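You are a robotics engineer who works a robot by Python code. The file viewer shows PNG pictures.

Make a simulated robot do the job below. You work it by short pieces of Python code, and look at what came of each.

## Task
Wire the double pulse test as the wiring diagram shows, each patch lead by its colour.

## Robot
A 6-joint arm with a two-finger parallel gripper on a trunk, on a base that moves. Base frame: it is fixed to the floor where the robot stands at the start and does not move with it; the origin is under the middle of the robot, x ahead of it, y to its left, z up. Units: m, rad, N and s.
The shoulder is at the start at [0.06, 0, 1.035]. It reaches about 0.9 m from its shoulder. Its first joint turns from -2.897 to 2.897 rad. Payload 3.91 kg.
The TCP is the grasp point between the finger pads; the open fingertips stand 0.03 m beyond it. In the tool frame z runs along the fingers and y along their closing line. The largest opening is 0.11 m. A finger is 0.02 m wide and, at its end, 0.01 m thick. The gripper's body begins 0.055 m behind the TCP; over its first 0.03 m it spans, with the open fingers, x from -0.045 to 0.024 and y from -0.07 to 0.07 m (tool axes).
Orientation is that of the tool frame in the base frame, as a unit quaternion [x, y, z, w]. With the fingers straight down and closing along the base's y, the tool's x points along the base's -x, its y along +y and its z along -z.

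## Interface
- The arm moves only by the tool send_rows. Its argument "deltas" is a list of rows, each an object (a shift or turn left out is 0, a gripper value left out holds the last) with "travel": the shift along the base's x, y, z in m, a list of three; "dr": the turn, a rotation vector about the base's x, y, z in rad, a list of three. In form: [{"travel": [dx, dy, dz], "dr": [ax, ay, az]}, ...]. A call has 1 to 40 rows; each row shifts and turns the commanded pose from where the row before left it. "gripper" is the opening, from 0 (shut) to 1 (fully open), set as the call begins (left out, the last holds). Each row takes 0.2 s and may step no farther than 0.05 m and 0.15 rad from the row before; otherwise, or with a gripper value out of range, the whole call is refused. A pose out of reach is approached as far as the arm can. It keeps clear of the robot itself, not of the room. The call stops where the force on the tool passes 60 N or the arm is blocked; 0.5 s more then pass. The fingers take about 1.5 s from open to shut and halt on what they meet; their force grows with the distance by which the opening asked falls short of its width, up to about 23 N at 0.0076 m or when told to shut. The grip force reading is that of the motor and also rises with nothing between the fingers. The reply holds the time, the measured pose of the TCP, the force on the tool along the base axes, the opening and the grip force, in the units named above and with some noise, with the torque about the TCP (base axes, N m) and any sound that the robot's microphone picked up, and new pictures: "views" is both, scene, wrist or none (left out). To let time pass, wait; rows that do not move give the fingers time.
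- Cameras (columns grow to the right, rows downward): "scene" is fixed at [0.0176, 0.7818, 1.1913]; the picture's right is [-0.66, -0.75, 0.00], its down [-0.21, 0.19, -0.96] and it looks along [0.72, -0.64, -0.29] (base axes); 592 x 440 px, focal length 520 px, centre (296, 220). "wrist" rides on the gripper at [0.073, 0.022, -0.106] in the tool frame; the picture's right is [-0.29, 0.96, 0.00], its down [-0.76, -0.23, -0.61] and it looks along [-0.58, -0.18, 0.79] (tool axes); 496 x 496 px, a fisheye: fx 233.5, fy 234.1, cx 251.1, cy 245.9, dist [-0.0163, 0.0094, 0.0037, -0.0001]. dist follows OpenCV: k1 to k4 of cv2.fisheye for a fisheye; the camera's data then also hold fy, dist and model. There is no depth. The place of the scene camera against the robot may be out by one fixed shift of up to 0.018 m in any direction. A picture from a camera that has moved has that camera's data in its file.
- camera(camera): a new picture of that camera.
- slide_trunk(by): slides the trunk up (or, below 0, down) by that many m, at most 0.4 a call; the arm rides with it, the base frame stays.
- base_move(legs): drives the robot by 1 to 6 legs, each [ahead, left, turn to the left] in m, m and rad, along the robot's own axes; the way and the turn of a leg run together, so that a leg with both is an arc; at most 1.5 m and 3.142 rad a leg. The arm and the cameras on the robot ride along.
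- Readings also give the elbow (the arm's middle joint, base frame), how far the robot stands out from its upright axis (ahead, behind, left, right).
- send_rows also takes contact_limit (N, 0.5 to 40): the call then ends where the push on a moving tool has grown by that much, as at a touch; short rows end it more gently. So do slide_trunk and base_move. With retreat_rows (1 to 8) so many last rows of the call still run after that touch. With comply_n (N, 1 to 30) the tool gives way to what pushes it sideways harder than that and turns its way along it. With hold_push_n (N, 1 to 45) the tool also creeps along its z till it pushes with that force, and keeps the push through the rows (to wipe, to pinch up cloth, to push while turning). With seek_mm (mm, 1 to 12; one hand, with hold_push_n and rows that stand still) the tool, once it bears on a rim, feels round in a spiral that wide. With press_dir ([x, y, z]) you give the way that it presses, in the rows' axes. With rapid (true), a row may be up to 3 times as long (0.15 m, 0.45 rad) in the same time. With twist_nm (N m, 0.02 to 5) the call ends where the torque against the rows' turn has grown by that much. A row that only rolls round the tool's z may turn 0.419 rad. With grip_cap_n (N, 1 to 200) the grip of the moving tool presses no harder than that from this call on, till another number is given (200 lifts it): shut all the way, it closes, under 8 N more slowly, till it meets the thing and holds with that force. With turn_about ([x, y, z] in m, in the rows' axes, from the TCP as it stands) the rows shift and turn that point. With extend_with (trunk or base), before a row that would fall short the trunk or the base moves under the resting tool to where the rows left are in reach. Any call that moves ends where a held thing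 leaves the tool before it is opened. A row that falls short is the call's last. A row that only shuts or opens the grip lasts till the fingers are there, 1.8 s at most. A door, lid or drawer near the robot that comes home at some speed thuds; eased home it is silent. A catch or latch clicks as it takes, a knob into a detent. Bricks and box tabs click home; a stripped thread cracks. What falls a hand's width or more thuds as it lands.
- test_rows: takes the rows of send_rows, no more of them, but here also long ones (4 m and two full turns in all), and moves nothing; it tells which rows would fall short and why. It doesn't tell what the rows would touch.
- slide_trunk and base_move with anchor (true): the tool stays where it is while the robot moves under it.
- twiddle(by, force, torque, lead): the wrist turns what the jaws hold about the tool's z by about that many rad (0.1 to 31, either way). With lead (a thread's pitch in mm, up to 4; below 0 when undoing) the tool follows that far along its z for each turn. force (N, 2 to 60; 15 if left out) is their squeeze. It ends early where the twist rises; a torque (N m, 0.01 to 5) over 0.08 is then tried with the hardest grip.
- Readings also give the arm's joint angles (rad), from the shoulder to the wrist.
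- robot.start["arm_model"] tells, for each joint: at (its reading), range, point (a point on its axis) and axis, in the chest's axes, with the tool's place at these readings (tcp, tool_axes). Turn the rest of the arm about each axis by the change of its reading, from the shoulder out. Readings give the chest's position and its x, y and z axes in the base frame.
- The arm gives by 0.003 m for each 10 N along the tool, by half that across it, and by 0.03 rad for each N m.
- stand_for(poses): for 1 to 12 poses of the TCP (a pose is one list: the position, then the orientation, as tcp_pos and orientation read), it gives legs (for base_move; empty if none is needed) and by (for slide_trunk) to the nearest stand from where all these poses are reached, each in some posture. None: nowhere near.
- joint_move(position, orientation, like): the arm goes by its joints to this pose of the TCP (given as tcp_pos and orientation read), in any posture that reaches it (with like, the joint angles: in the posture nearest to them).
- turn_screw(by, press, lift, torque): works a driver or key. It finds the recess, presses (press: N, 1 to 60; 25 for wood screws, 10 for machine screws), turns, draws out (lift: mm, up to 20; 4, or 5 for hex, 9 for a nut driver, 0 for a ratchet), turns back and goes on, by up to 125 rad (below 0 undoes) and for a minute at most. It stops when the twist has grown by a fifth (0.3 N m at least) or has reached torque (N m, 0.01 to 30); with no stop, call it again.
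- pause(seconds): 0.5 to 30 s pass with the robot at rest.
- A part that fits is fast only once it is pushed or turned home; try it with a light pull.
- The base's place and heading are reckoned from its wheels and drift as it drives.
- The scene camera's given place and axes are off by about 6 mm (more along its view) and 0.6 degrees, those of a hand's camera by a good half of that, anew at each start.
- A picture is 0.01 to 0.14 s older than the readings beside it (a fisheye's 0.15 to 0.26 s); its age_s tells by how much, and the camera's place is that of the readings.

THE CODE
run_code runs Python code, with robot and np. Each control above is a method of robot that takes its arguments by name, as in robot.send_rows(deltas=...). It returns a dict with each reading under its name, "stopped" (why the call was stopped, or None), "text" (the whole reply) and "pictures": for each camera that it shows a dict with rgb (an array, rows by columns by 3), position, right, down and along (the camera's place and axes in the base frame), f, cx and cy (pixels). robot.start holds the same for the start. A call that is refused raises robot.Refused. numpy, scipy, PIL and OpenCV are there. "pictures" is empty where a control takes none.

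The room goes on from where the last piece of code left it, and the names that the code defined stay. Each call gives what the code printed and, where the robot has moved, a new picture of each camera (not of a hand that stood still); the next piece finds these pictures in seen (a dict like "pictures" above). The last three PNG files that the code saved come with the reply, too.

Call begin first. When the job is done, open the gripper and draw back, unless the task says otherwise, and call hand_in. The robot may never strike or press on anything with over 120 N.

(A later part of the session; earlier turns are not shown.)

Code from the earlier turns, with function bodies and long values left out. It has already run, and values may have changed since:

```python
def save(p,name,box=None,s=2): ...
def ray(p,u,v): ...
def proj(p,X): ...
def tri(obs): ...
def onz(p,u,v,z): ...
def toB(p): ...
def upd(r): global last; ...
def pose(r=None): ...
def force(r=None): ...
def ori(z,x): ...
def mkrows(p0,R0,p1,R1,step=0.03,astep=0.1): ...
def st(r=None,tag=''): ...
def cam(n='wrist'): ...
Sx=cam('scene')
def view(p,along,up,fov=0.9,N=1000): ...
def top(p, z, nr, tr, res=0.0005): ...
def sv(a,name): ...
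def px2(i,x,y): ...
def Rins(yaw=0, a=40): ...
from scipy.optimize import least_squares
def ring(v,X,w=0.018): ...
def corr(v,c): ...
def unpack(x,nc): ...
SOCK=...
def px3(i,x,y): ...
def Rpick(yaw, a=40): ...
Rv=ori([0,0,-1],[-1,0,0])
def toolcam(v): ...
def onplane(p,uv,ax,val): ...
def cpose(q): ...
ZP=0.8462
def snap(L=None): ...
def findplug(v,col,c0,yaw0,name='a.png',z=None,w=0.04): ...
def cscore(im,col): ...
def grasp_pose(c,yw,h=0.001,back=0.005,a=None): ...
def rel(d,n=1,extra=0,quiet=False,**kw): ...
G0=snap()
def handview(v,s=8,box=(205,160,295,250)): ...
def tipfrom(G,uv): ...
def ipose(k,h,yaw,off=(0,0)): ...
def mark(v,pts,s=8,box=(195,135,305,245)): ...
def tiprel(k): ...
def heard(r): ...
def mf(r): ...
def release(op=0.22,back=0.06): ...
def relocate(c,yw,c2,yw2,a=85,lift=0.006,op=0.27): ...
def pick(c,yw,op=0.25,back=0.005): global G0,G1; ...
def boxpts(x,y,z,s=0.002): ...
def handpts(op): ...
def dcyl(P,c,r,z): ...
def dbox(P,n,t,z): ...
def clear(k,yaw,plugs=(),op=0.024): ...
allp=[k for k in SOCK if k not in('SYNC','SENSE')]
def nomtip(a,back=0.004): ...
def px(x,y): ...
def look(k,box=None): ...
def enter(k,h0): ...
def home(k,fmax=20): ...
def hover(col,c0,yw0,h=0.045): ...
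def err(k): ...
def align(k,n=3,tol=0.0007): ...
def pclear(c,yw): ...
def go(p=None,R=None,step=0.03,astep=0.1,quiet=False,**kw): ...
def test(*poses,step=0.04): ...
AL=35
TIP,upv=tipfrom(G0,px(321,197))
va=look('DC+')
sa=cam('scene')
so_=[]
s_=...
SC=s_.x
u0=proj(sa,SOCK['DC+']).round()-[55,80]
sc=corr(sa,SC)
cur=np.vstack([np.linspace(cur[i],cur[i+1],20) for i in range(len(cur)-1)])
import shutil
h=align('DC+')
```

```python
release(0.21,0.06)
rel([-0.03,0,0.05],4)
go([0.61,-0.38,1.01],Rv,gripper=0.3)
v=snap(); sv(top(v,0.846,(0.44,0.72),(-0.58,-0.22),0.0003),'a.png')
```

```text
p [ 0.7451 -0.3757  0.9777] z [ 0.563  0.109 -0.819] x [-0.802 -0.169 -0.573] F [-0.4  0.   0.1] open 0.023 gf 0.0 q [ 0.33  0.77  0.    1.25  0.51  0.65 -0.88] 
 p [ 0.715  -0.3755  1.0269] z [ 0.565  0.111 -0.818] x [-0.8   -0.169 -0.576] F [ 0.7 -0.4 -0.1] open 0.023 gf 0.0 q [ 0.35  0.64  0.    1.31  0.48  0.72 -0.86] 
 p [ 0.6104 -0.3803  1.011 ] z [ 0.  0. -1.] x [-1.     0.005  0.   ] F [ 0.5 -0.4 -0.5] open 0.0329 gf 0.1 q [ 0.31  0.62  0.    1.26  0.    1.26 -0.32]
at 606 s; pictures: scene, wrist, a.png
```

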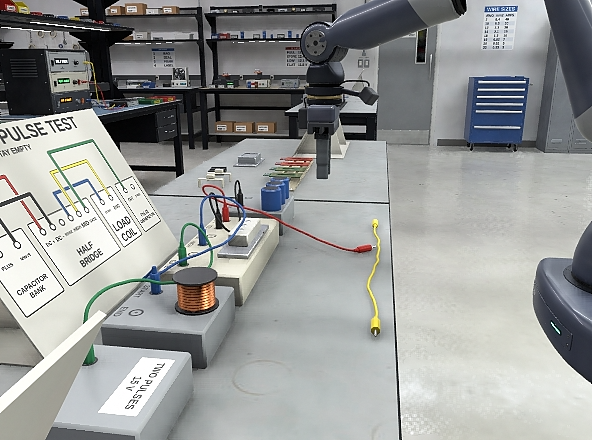

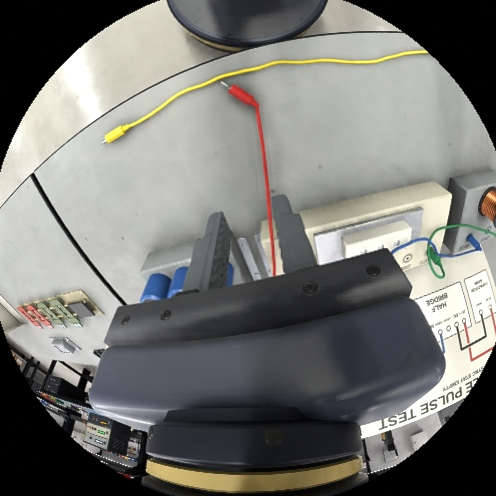

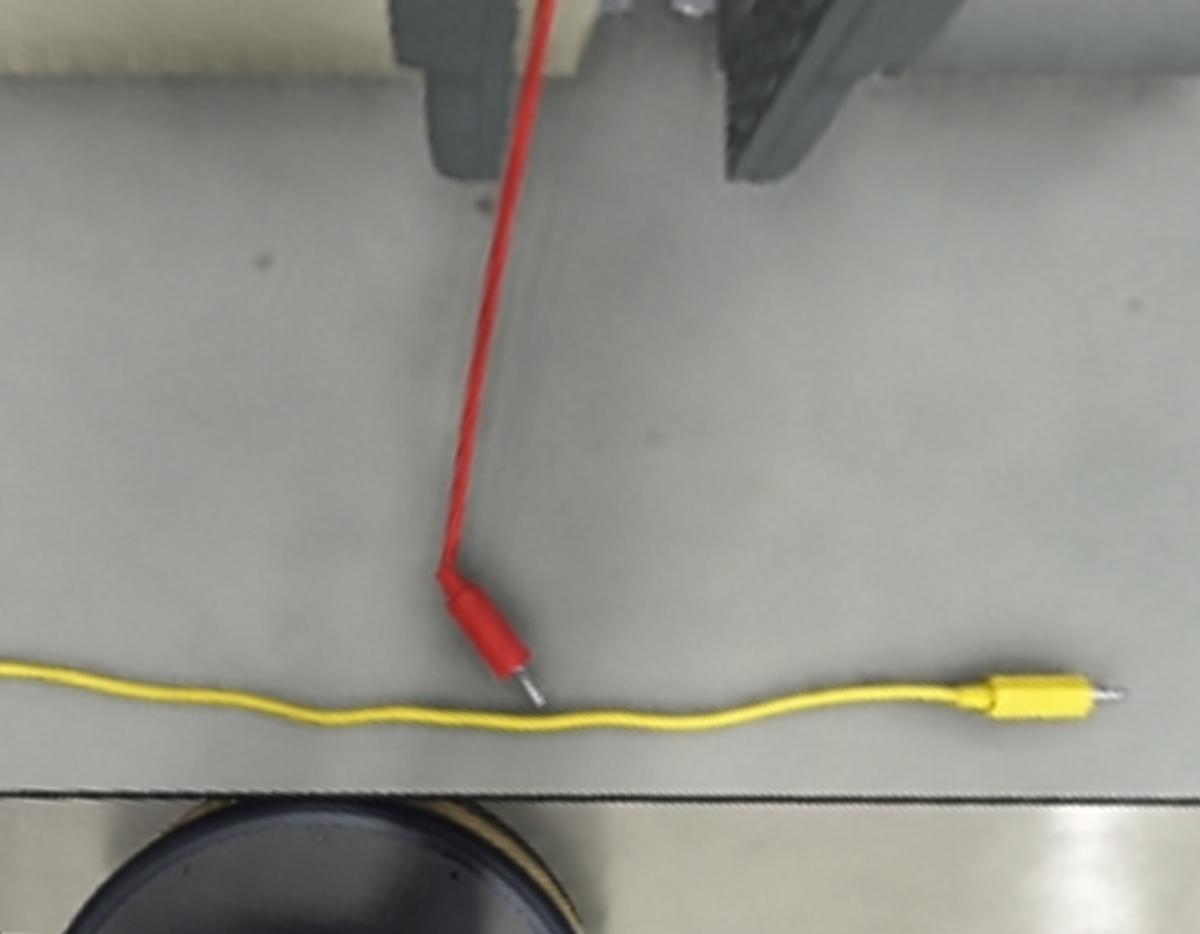

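```python
c,yw=findplug(v,'red',[0.531,-0.367],np.radians(-145),'b.png')
d=np.array([np.cos(yw),np.sin(yw),0])
y2=np.radians(-100); c2=np.array([0.575,-0.44,ZP]); d2=np.array([np.cos(y2),np.sin(y2),0])
relocate(c-d*0.001,yw,c2-d2*0.001,y2,op=0.22)
p,R=grasp_pose(c2,y2,0.05,0.005); go(p,R,gripper=0.3)
v=snap(); c,yw=findplug(v,'red',c2,y2,'a.png'); print(pclear(c,yw))
```

```text
red centre [ 0.53  -0.367] yaw deg -145.7 cost 91.9
 p [ 0.5323 -0.3655  0.9114] z [-0.078 -0.045 -0.996] x [-0.822 -0.563  0.09 ] F [-0.5 -0.3  0. ] open 0.024 gf 0.0 q [ 0.3   0.62  0.    1.61 -0.08  0.96 -0.87] 
 p [ 0.5339 -0.3651  0.8799] z [-0.068 -0.055 -0.996] x [-0.824 -0.56   0.088] F [-0.1 -0.8 -0.7] open 0.024 gf 0.0 q [ 0.3   0.68  0.    1.64 -0.09  0.87 -0.85] 
 p [ 0.5332 -0.3662  0.8732] z [-0.068 -0.055 -0.996] x [-0.824 -0.56   0.088] F [0.3 0.5 0.2] open 0.024 gf 0.1 q [ 0.3   0.7   0.    1.64 -0.09  0.85 -0.84] 
 p [ 0.5323 -0.3644  0.8734] z [-0.07  -0.047 -0.996] x [-0.823 -0.562  0.084] F [ 0.9 -0.1  2. ] open 0.0109 gf 22.4 q [ 0.3   0.7   0.    1.64 -0.09  0.86 -0.85] 
 p [ 0.5327 -0.365   0.88  ] z [-0.07  -0.047 -0.996] x [-0.824 -0.561  0.084] F [ 0.1  0.  -0.1] open 0.0109 gf 22.5 q [ 0.3   0.68  0.    1.64 -0.09  0.87 -0.85] 
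 p [ 0.5762 -0.4369  0.878 ] z [-0.018 -0.09  -0.996] x [-0.171 -0.981  0.091] F [-0.2  0.1 -0.2] open 0.0109 gf 22.9 q [ 0.4   0.79  0.    1.44 -0.11  0.89 -1.74] 
 p [ 0.575  -0.4357  0.8739] z [-0.019 -0.088 -0.996] x [-0.174 -0.981  0.09 ] F [-0.5  0.4  0.4] open 0.0109 gf 22.8 q [ 0.4   0.8   0.    1.45 -0.12  0.88 -1.74] STOP:stopped in row 3: the force on the tool changed by as much as was asked; the commanded pose now lies on the row's line, as far along as the tool got
 p [ 0.5761 -0.4359  0.8737] z [-0.01  -0.089 -0.996] x [-0.174 -0.981  0.089] F [-0.2  0.3  0. ] open 0.024 gf 0.0 q [ 0.4   0.79  0.    1.45 -0.11  0.87 -1.74] 
 p [ 0.5759 -0.4345  0.9252] z [-0.01  -0.089 -0.996] x [-0.174 -0.981  0.089] F [-0.1 -0.3  0.5] open 0.024 gf 0.1 q [ 0.4   0.7   0.    1.42 -0.1   0.99 -1.76] 
 p [ 0.5794 -0.4161  0.9134] z [-0.148 -0.808 -0.571] x [-0.095 -0.563  0.821] F [-0.3 -0.7 -0.1] open 0.0328 gf 0.0 q [ 0.04  0.87  0.    1.5  -1.05  1.22 -0.84] 
red centre [ 0.5759 -0.4411] yaw deg -100.9 cost 82.7
hb:41
at 620 s; pictures: scene, wrist, b.png, a.png
```

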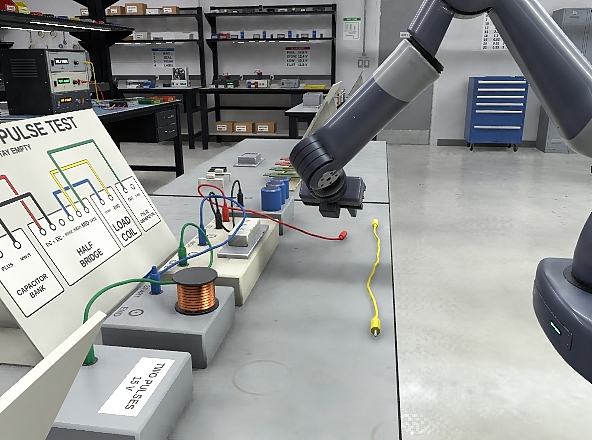

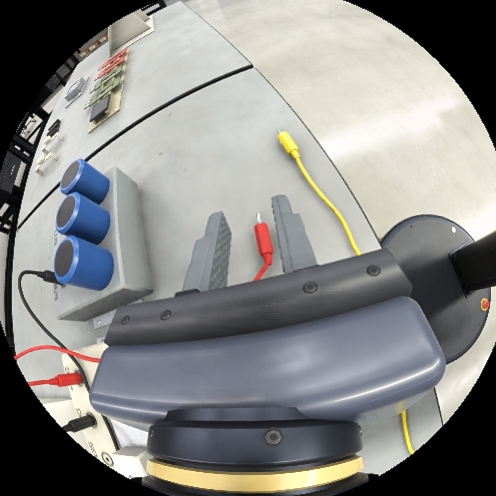

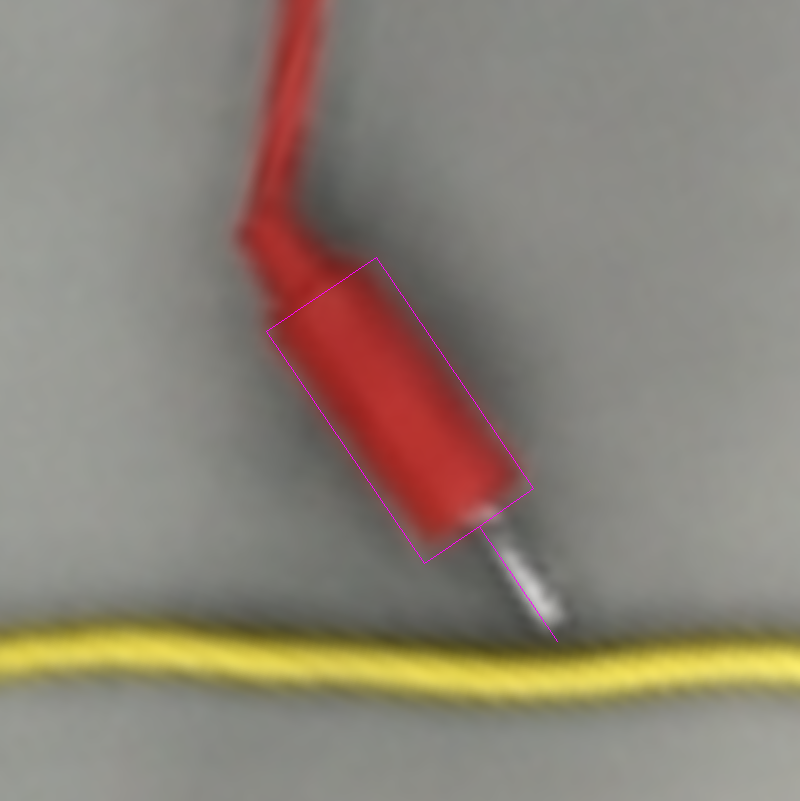

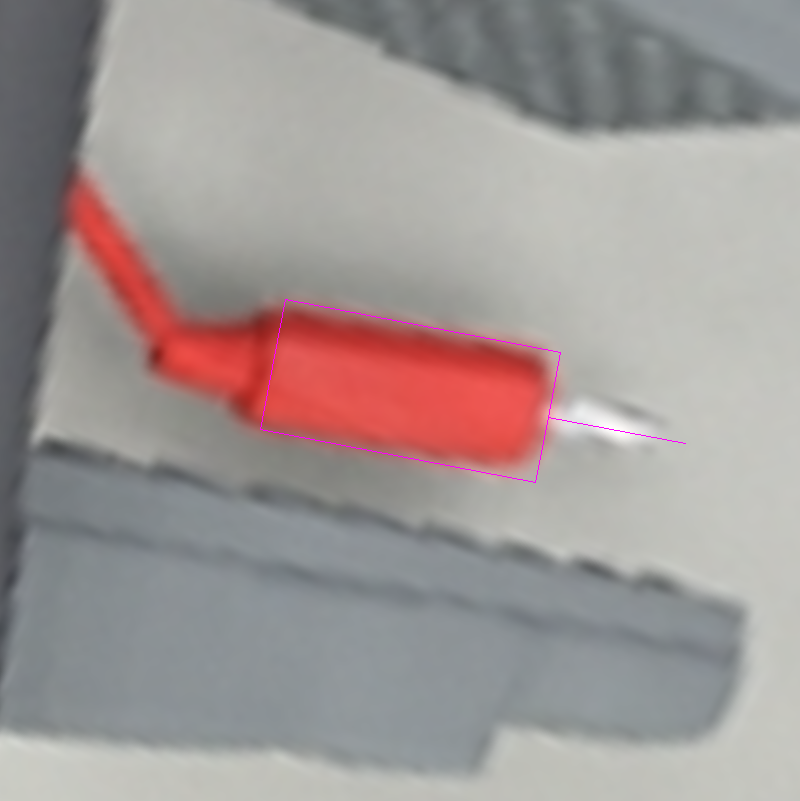

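```python
d=np.array([np.cos(yw),np.sin(yw),0])
pick(c-d*0.0012,yw,op=0.24,back=0.005)
```

```text
p [ 0.5801 -0.4162  0.8665] z [-0.154 -0.807 -0.57 ] x [-0.112 -0.559  0.822] F [ 0.2  0.1 -0.7] open 0.026 gf 0.1 q [ 0.04  0.98  0.    1.47 -1.07  1.19 -0.74] STOP:stopped in row 11: the force on the tool changed by as much as was asked; the commanded pose now lies on the row's line, as far along as the tool got
corner [ 0.5766 -0.4348  0.8412]
 p [ 0.581  -0.4166  0.8645] z [-0.158 -0.807 -0.569] x [-0.111 -0.558  0.823] F [-0.5  1.1  0.8] open 0.0112 gf 22.8 q [ 0.04  0.98  0.    1.47 -1.07  1.19 -0.74] 
 p [ 0.5802 -0.4155  0.9002] z [-0.159 -0.807 -0.568] x [-0.113 -0.557  0.823] F [ 0.7 -0.6  0.1] open 0.0112 gf 23.3 q [ 0.04  0.91  0.    1.48 -1.05  1.22 -0.8 ]
at 629 s; pictures: scene, wrist, a.png
```

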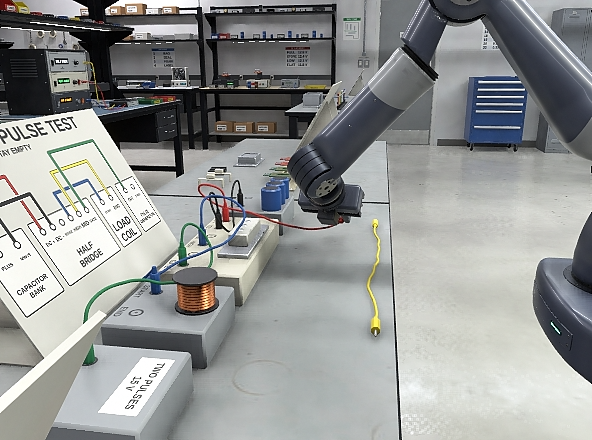

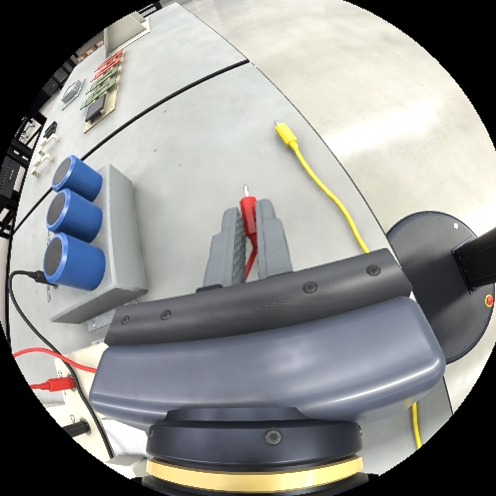

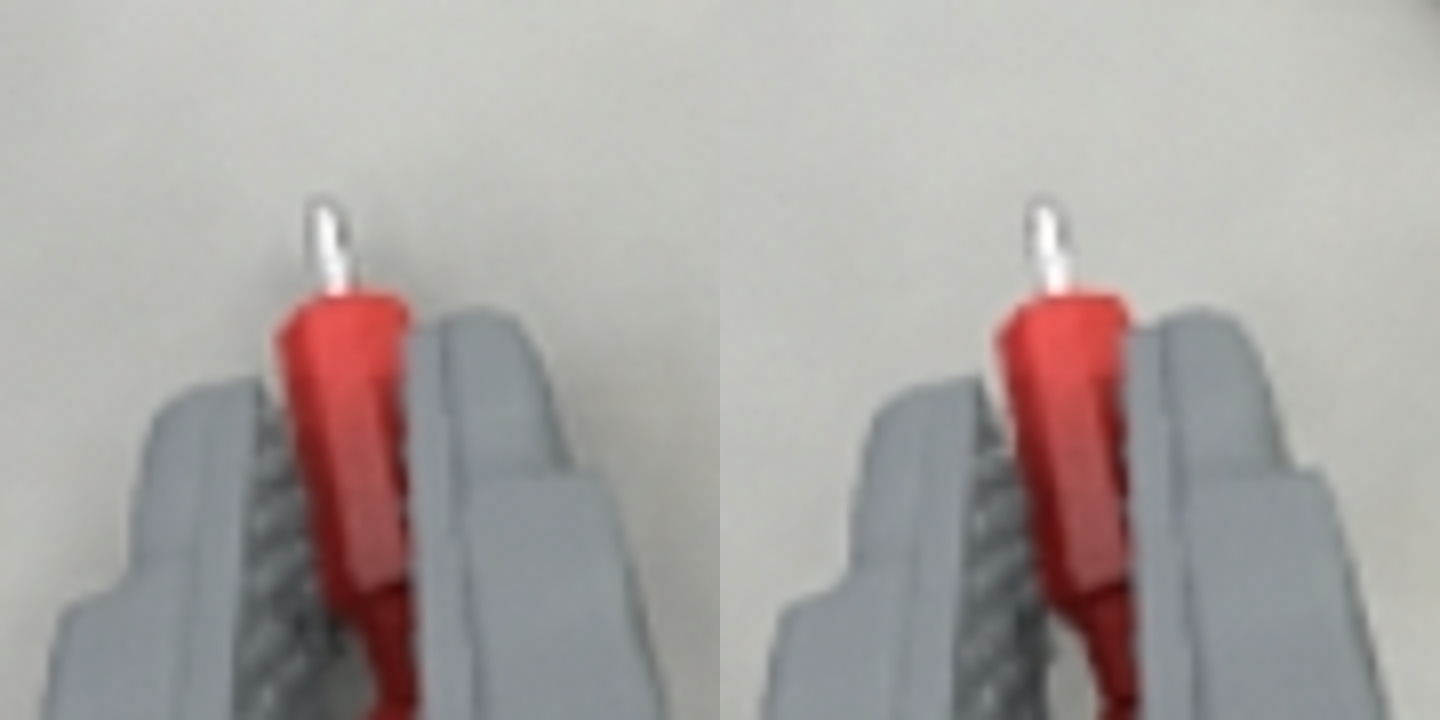

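```python
T1,upv=tipfrom(G0,px(322,198)); print(T1,G0['tcp'][0],TIP); TIP=(T1+TIP)/2
print([clear('PLUS',y,allp,0.022) for y in (0,0.1,0.15,0.2,0.3)])
p,R=pose()
go([0.60,-0.45,1.0],R,step=0.02)
go([0.66,-0.53,1.05],Rins(0.15,AL),step=0.02)
go(*ipose('PLUS',0.10,0.15),step=0.012)
go(*ipose('PLUS',0.038,0.15),step=0.008)
h=align('PLUS'); look('PLUS');
```

```text
[0.0143 0.0002 0.0533] [ 0.5805 -0.416   0.8646] [0.0142 0.0001 0.0539]
['cap:8', 'cap:9', 'cap:9', 'cap:10', 'cap:8']
 p [ 0.5995 -0.4523  1.0007] z [-0.158 -0.807 -0.569] x [-0.111 -0.558  0.823] F [0.4 0.2 0.4] open 0.0112 gf 23.3 q [ 0.11  0.76  0.    1.37 -1.01  1.31 -1.07] 
 p [ 0.6593 -0.5283  1.0511] z [ 0.571  0.086 -0.817] x [-0.807 -0.127 -0.577] F [ 1.   0.1 -0.3] open 0.0112 gf 23.0 q [ 0.66  0.67  0.    1.17  0.56  0.93 -1.08] 
 p [ 0.7776 -0.5508  1.042 ] z [ 0.568  0.08  -0.819] x [-0.81  -0.121 -0.574] F [0.1 0.9 0.2] open 0.0112 gf 23.4 q [ 0.56  1.01  0.    0.59  0.44  1.09 -0.84] 
 p [ 0.7782 -0.5482  0.9812] z [ 0.565  0.089 -0.82 ] x [-0.812 -0.116 -0.572] F [ 0.   0.4 -0.5] open 0.0112 gf 23.4 q [ 0.56  1.06  0.    0.7   0.48  0.97 -0.92] 
err [-0.0008 -0.0016  0.    ] h 0.0391 ringscore 0.84
err [ 0.0003 -0.0004  0.    ] h 0.0386 ringscore 0.81
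tip-socket [-0.0003 -0.0004  0.0386]
ring 0.80797523 [ 0.     -0.0008  0.    ]
at 643 s; pictures: scene, wrist, a.png
```

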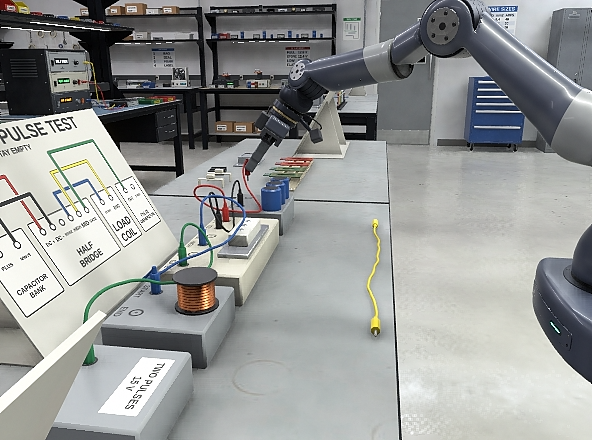

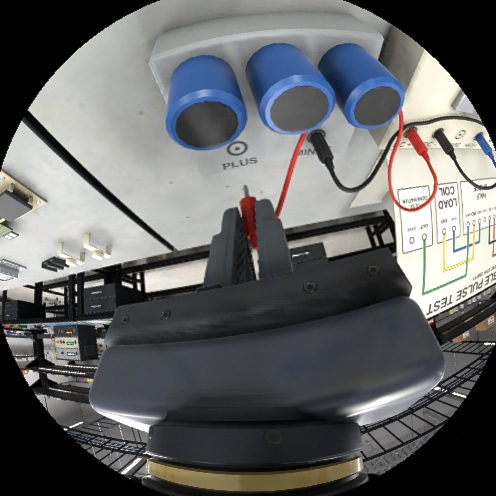

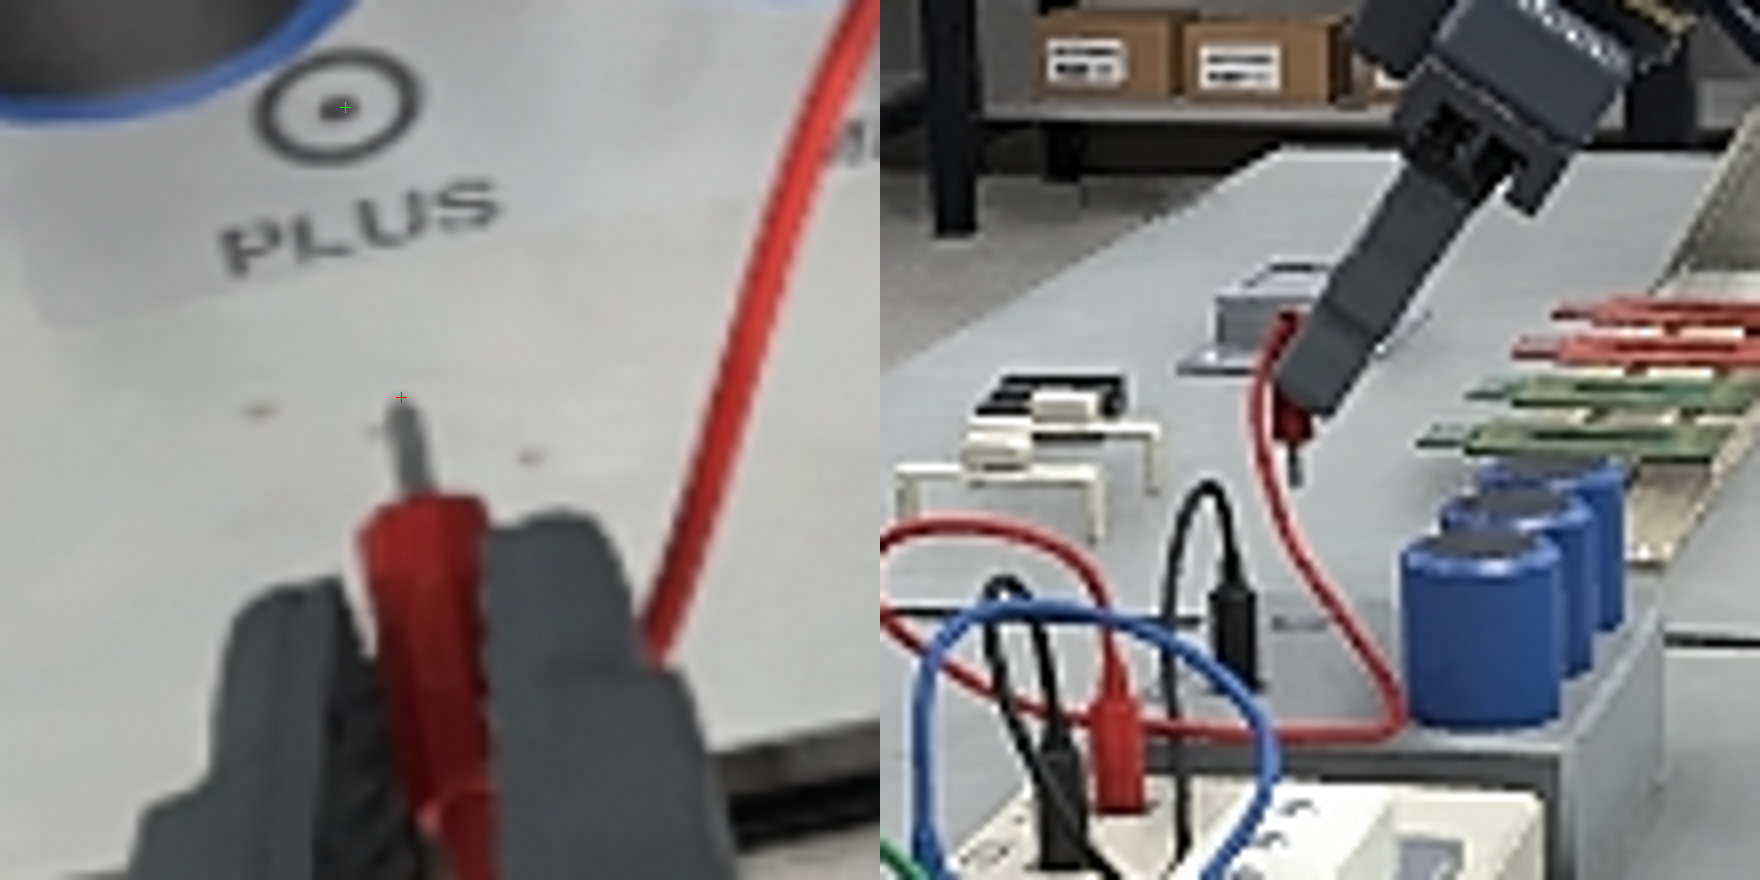

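```python
enter('PLUS',h); look('PLUS');
```

```text
[0.0009 0.0006 0.0023]
[-0.0005 -0.0002  0.0005] [-0.2 -0.6  0.2] []
[-0.0011  0.0005 -0.0015] [-0.1  0.5  0.6] []
[ 0.0008  0.0003 -0.0029] [0.8 0.  2.1] []
[ 0.0001  0.0004 -0.0037] [-0.4  0.8  2.7] []
[-0.0005  0.0011 -0.0067] [0.9 0.8 3.3] []
tip-socket [ 0.0001  0.0006 -0.0067]
ring 0.2569629 [ 0.0024 -0.0014  0.    ]
at 651 s; pictures: scene, wrist, a.png
```

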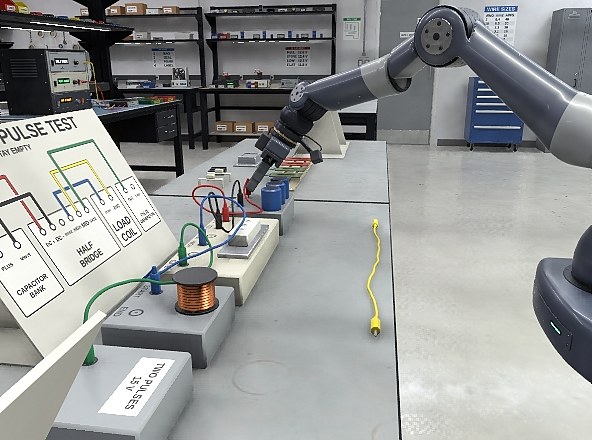

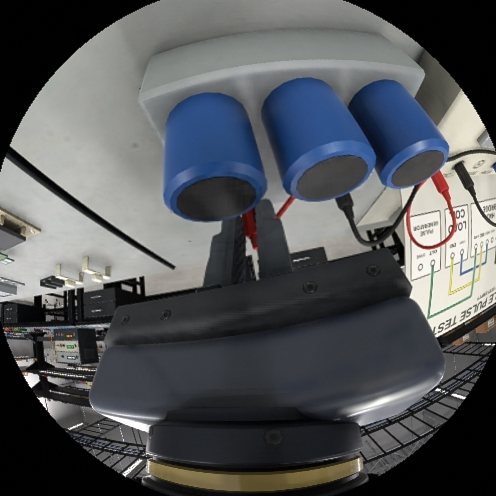

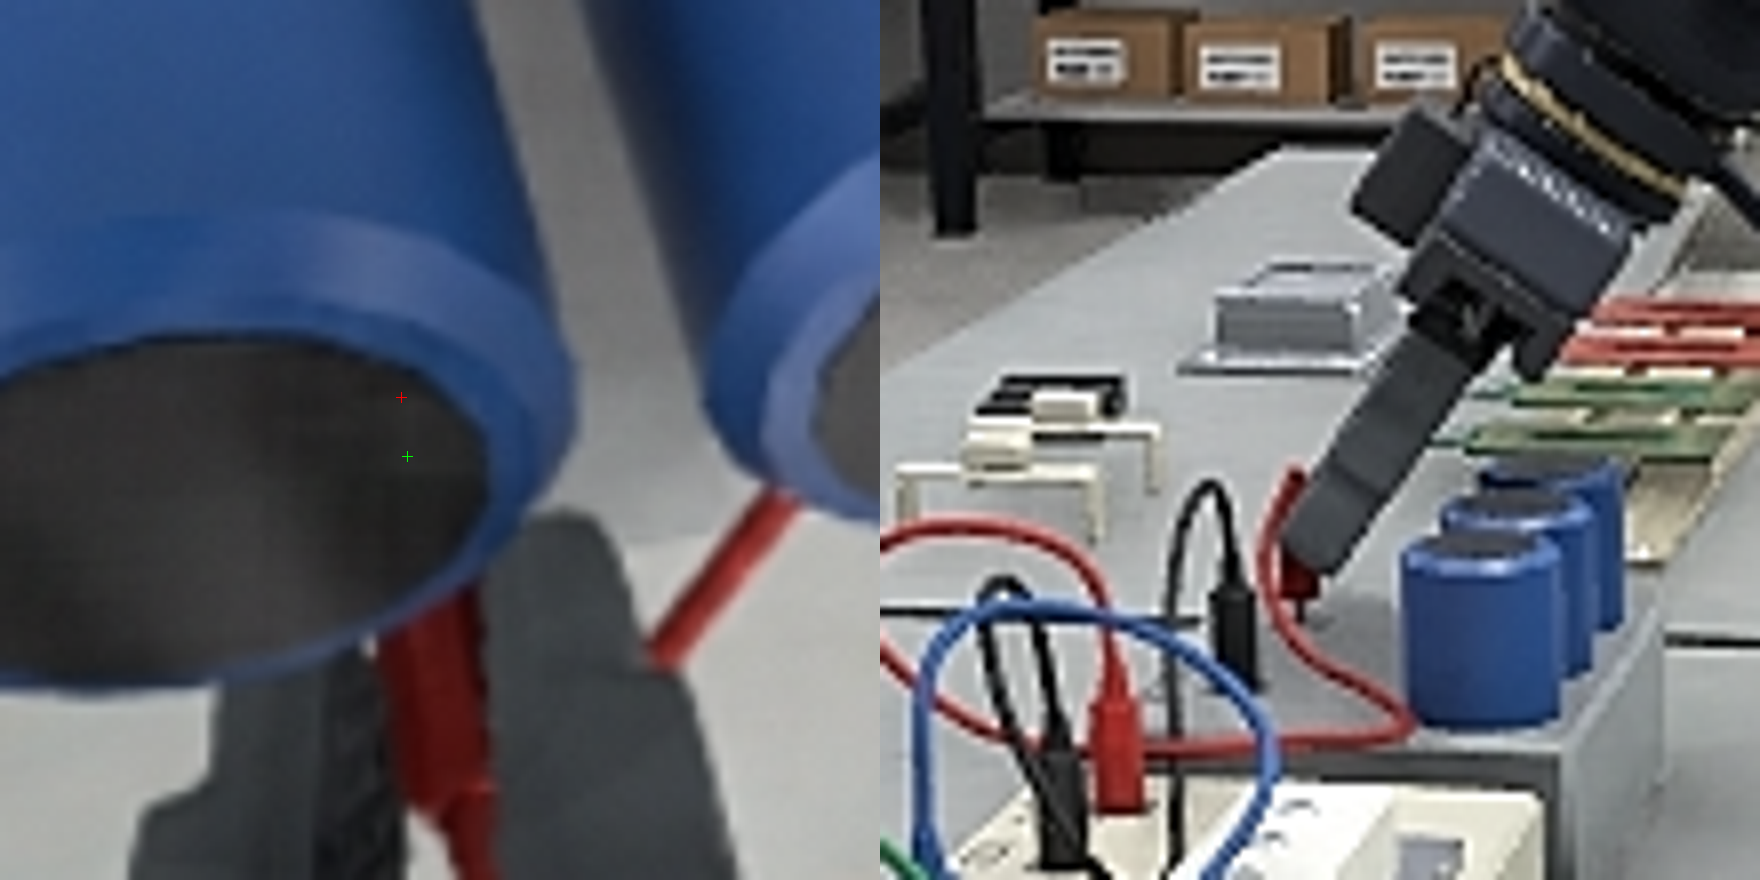

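```python
ok=home('PLUS',17); look('PLUS')
if ok:
    release(0.2,0.06); rel([-0.03,0,0.05],4)
```

```text
[ 0.0003 -0.0005 -0.0075] [0.8 0.  3.1] []
[ 0.0002 -0.0005 -0.0076] [0.5 1.2 3.2] []
[ 0.     -0.0008 -0.0059] [0.3 0.9 4.7] []
[-0.     -0.0007 -0.0064] [0.4 1.1 6.6] []
[-0.0001 -0.0002 -0.0088] [0.1 0.4 7.8] []
[-0.     -0.0003 -0.0092] [-0.2  1.5  9.9] []
[-0.0001 -0.0003 -0.0093] [-1.5  1.8  9.8] []
[ 0.0007  0.0003 -0.0108] [-0.7  1.9 11.1] []
[ 0.0005 -0.0003 -0.0122] [0.3 1.2 9.1] []
[ 0.0007 -0.     -0.0143] [-0.6  1.6  9. ] ['heard: snap']
[ 0.0007 -0.0001 -0.0143] [-0.1  2.5 10.2] []
[ 0.0008 -0.0002 -0.0144] [-0.9  2.5 12. ] []
[ 0.0007 -0.0002 -0.0144] [-1.1  2.8 14.6] []
pull [ 0.0006 -0.0001 -0.0144] [ 0.9 -1.7 -2.1] []
tip-socket [ 0.0006 -0.0008 -0.0149]
ring 0.08712903 [ 0.0036 -0.001   0.    ]
 p [ 0.7451 -0.5534  0.977 ] z [ 0.563  0.09  -0.821] x [-0.812 -0.12  -0.571] F [-0.3 -0.2 -0.2] open 0.0218 gf 0.1 q [ 0.6   0.98  0.    0.85  0.53  0.92 -1.01] 
 p [ 0.7134 -0.5555  1.0265] z [ 0.563  0.09  -0.821] x [-0.812 -0.12  -0.571] F [ 0.1 -0.8  0.4] open 0.0218 gf 0.0 q [ 0.64  0.86  0.    0.92  0.52  0.98 -1.01]
at 672 s; pictures: scene, wrist, a.png
```

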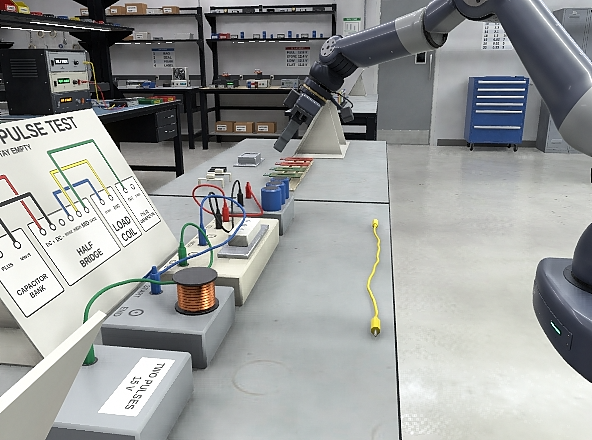

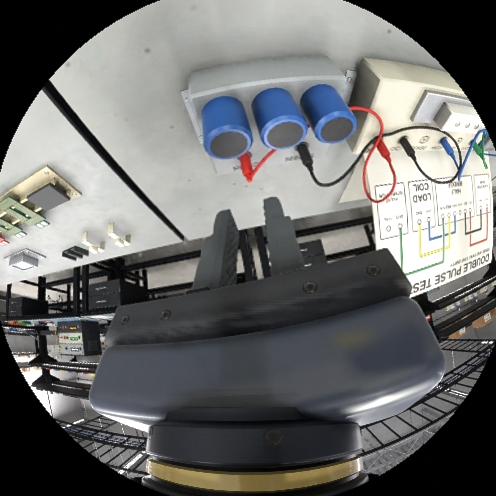

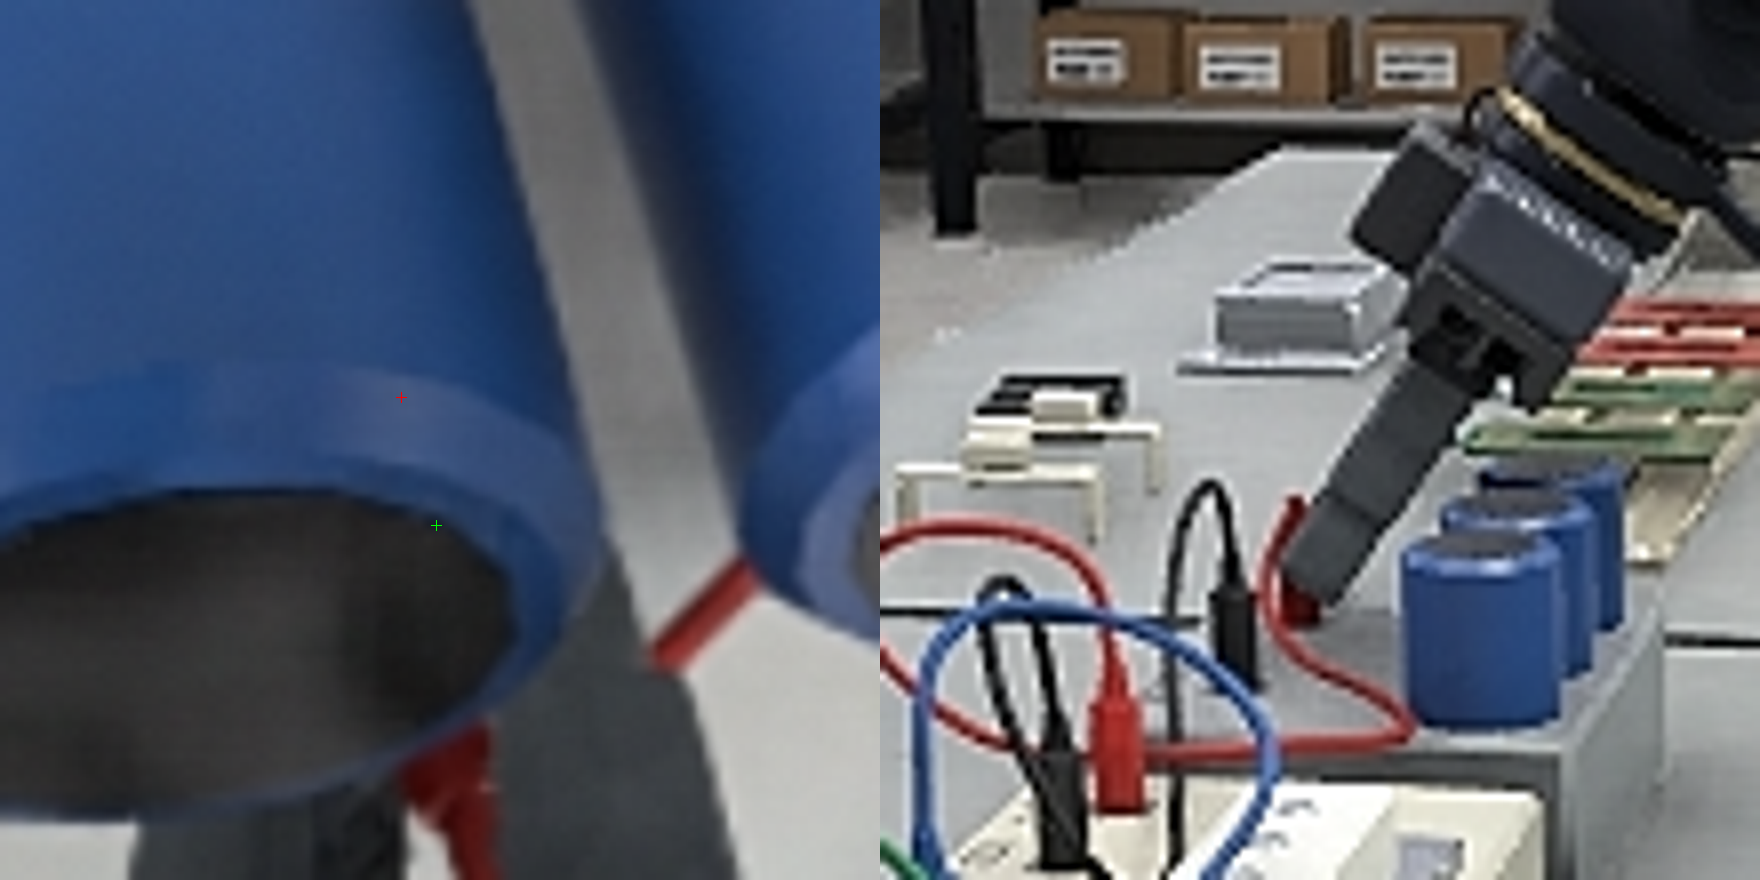

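```python
go([0.53,-0.50,0.99],Rpick(-np.pi/2,75),gripper=0.3)
v=snap(); c,yw=findplug(v,'yellow',[0.511,-0.532],-np.pi/2,'b.png')
y2=np.radians(-90); c2=np.array([0.58,-0.47,ZP])
relocate(c,yw,c2,y2,op=0.25,lift=0.012)
save(cam('scene'),'a.png',(130,120,420,380),4.5)
```

```text
p [ 0.5307 -0.4982  0.9921] z [ 0.001 -0.261 -0.965] x [ 0.003 -0.965  0.261] F [-0.2 -0.6  0.4] open 0.033 gf 0.0 q [ 0.5   0.55  0.    1.47 -0.27  1.01 -1.96] 
yellow centre [ 0.5113 -0.5291] yaw deg -90.1 cost 60.7
 p [ 0.5104 -0.5277  0.9104] z [-0.006 -0.089 -0.996] x [-0.    -0.996  0.089] F [ 0.6  0.4 -0.6] open 0.028 gf 0.1 q [ 0.64  0.71  0.    1.47 -0.09  0.92 -2.17] 
 p [ 0.5125 -0.5263  0.881 ] z [ 0.001 -0.086 -0.996] x [-0.003 -0.996  0.086] F [0.2 0.6 0.1] open 0.028 gf 0.1 q [ 0.64  0.76  0.    1.49 -0.09  0.84 -2.16] 
 p [ 0.5106 -0.5254  0.8722] z [ 0.001 -0.086 -0.996] x [-0.003 -0.996  0.086] F [-0.3 -0.3  0.3] open 0.028 gf 0.1 q [ 0.64  0.77  0.    1.5  -0.09  0.82 -2.16] 
 p [ 0.5112 -0.5272  0.8713] z [-0.    -0.084 -0.996] x [-0.003 -0.996  0.084] F [-0.7 -0.5 -0.1] open 0.0114 gf 23.3 q [ 0.64  0.77  0.    1.5  -0.09  0.82 -2.16] 
 p [ 0.5103 -0.526   0.8838] z [ 0.001 -0.086 -0.996] x [-0.003 -0.996  0.086] F [-0.6 -0.3  0.1] open 0.0114 gf 23.1 q [ 0.64  0.75  0.    1.49 -0.09  0.84 -2.16] 
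 p [ 0.5813 -0.4661  0.8842] z [-0.    -0.084 -0.996] x [-0.003 -0.996  0.084] F [-0.2  0.7  0.1] open 0.0114 gf 22.5 q [ 0.46  0.81  0.    1.38 -0.1   0.91 -1.98] 
 p [ 0.5799 -0.4705  0.8714] z [-0.002 -0.085 -0.996] x [ 0.006 -0.996  0.085] F [-0.5 -0.8 -0.9] open 0.0114 gf 22.9 q [ 0.46  0.83  0.    1.39 -0.1   0.89 -2.  ] 
 p [ 0.579  -0.4685  0.8742] z [-0.002 -0.085 -0.996] x [ 0.006 -0.996  0.085] F [ 0.6 -0.6 -1.4] open 0.0271 gf 0.1 q [ 0.46  0.83  0.    1.39 -0.1   0.89 -2.  ] 
 p [ 0.578  -0.4688  0.9226] z [-0.002 -0.085 -0.996] x [ 0.006 -0.996  0.085] F [ 0.6 -0.5 -0.2] open 0.0271 gf 0.1 q [ 0.46  0.74  0.    1.37 -0.09  1.   -2.01]
at 690 s; pictures: scene, wrist, b.png, a.png
```

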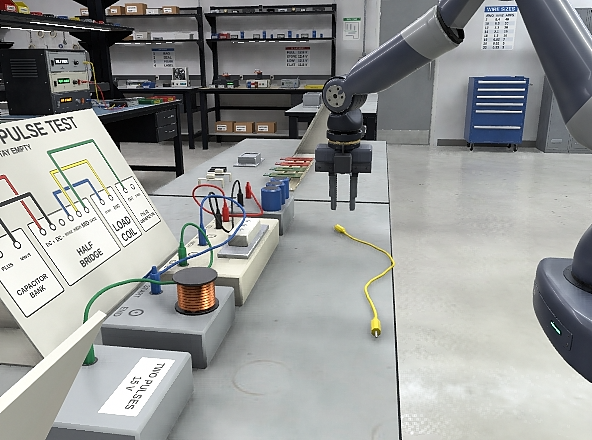

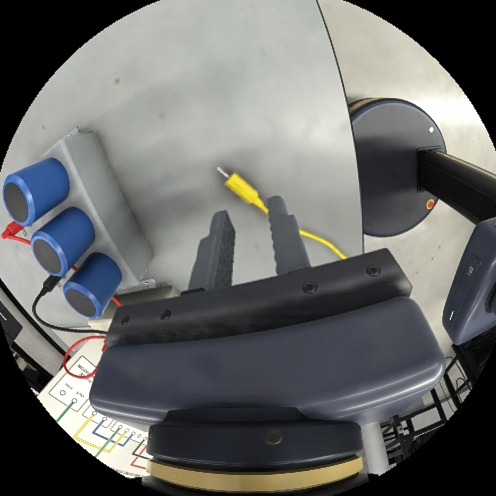

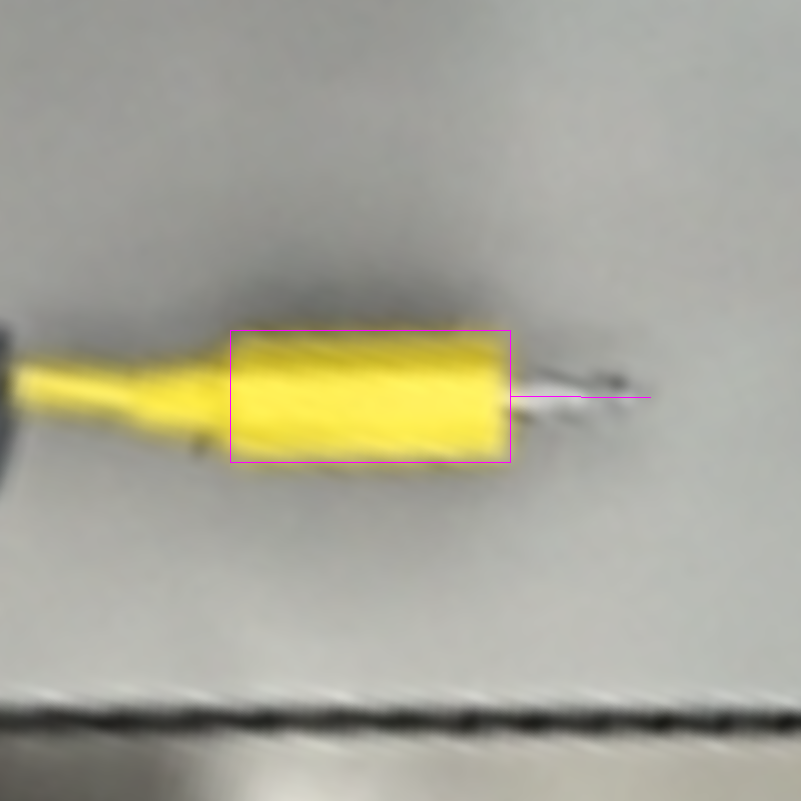

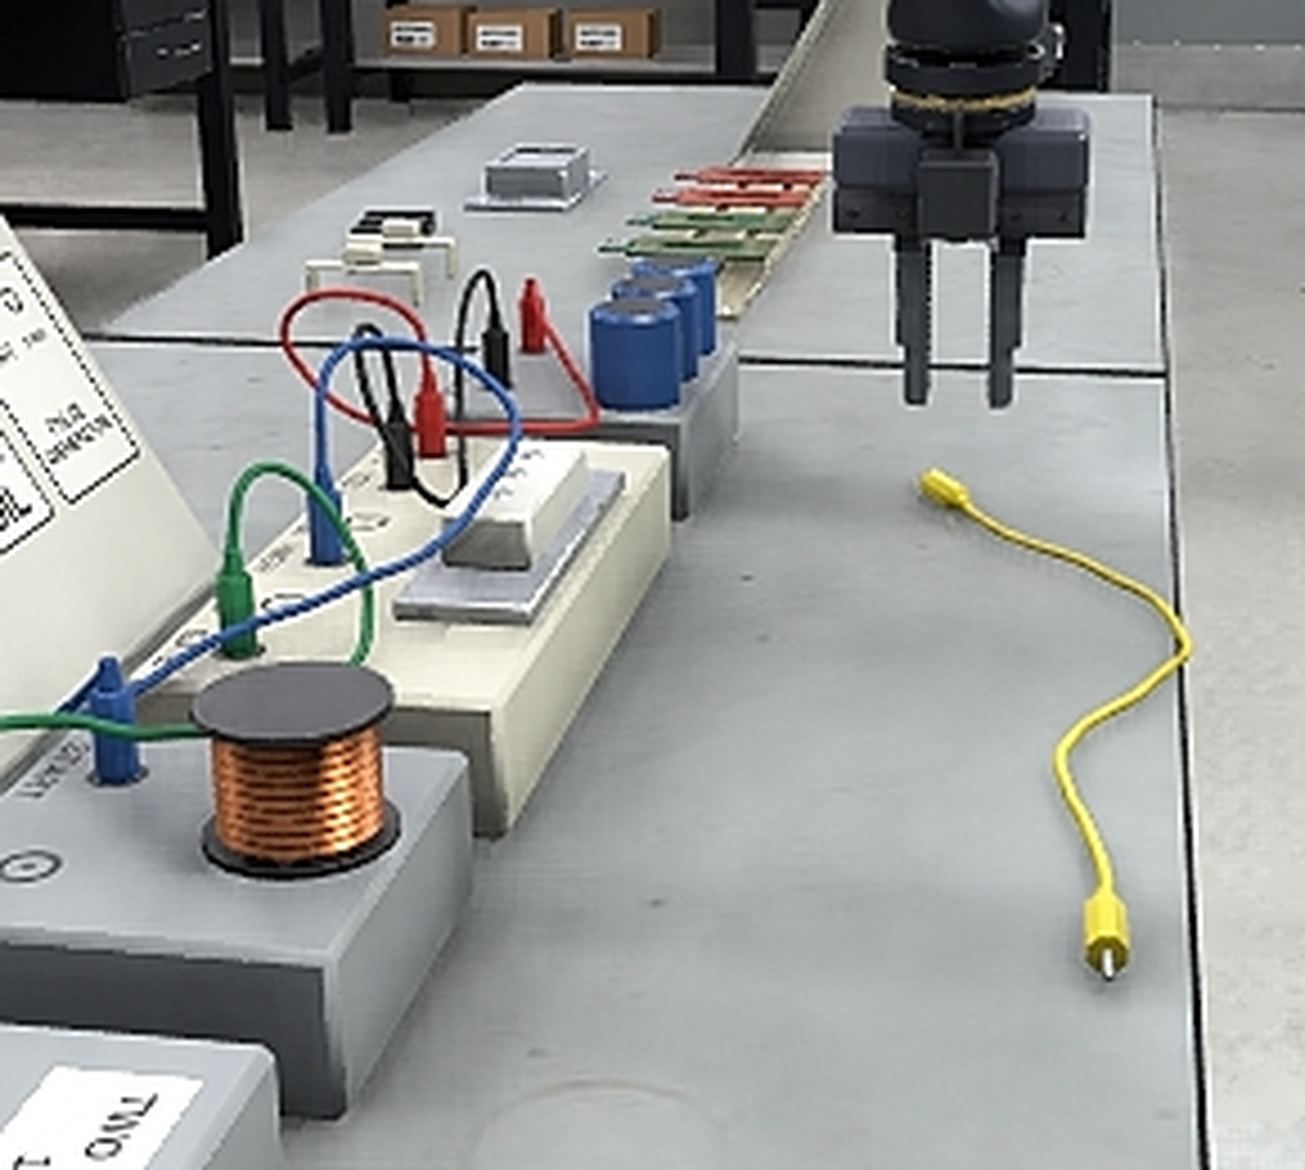

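```python
go([0.56,-0.3,1.02],Rv)
c,yw=hover('yellow',[0.508,-0.066],np.pi/2)
```

```text
p [ 0.5592 -0.3013  1.0212] z [-0.01  -0.005 -1.   ] x [-1.     0.003  0.01 ] F [-0.4 -0.  -0.7] open 0.0271 gf 0.1 q [ 0.16  0.44  0.    1.5  -0.01  1.2  -0.17] 
 p [ 0.5088 -0.0878  0.9089] z [ 0.005  0.82  -0.573] x [-0.006  0.573  0.82 ] F [-0.6 -0.1 -0.4] open 0.033 gf 0.0 q [0.08 0.72 0.   1.86 1.15 1.11 0.63] 
yellow centre [ 0.5059 -0.062 ] yaw deg 92.2 cost 65.5
at 699 s; pictures: scene, wrist, b.png
```

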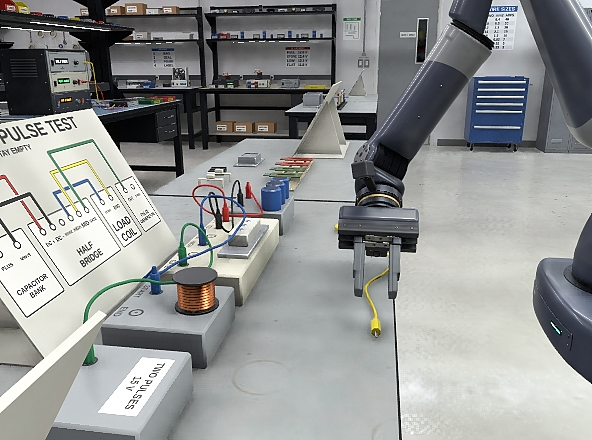

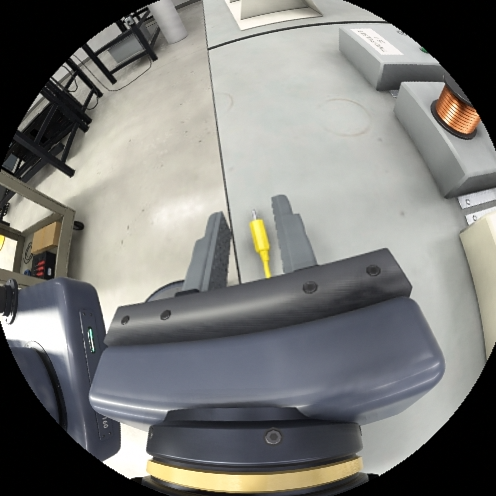

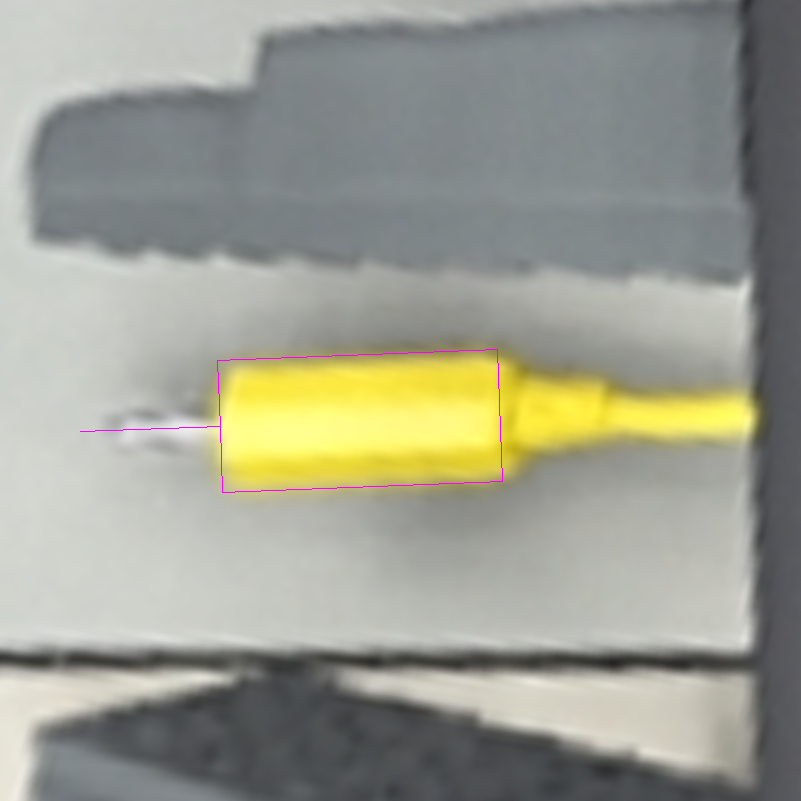

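```python
if pick(c+[0,-0.001,0],yw,op=0.23,back=0.005):
    p,R=pose(); go(p+[0.07,0.04,0.03],R,step=0.012)
```

```text
p [ 0.505  -0.0854  0.8662] z [-0.031  0.822 -0.569] x [-0.024  0.569  0.822] F [-0.  -0.2 -0.4] open 0.0249 gf 0.2 q [0.07 0.85 0.   1.83 1.17 1.09 0.52] STOP:stopped in row 9: the force on the tool changed by as much as was asked; the commanded pose now lies on the row's line, as far along as the tool got
corner [ 0.5043 -0.0664  0.8409]
 p [ 0.5064 -0.0863  0.8658] z [-0.03   0.821 -0.57 ] x [-0.022  0.569  0.822] F [ 0.3 -1.   0. ] open 0.011 gf 23.0 q [0.07 0.85 0.   1.83 1.17 1.09 0.52] 
 p [ 0.5066 -0.0864  0.901 ] z [-0.03   0.821 -0.57 ] x [-0.022  0.569  0.822] F [-0.7  0.3  0.4] open 0.011 gf 22.6 q [0.07 0.76 0.   1.84 1.13 1.12 0.61] 
 p [ 0.5765 -0.0461  0.9297] z [-0.03   0.821 -0.57 ] x [-0.022  0.569  0.822] F [ 0.7 -0.2  0. ] open 0.011 gf 23.0 q [-0.03  0.79  0.    1.6   1.12  1.16  0.84]
at 710 s; pictures: scene, wrist, a.png
```

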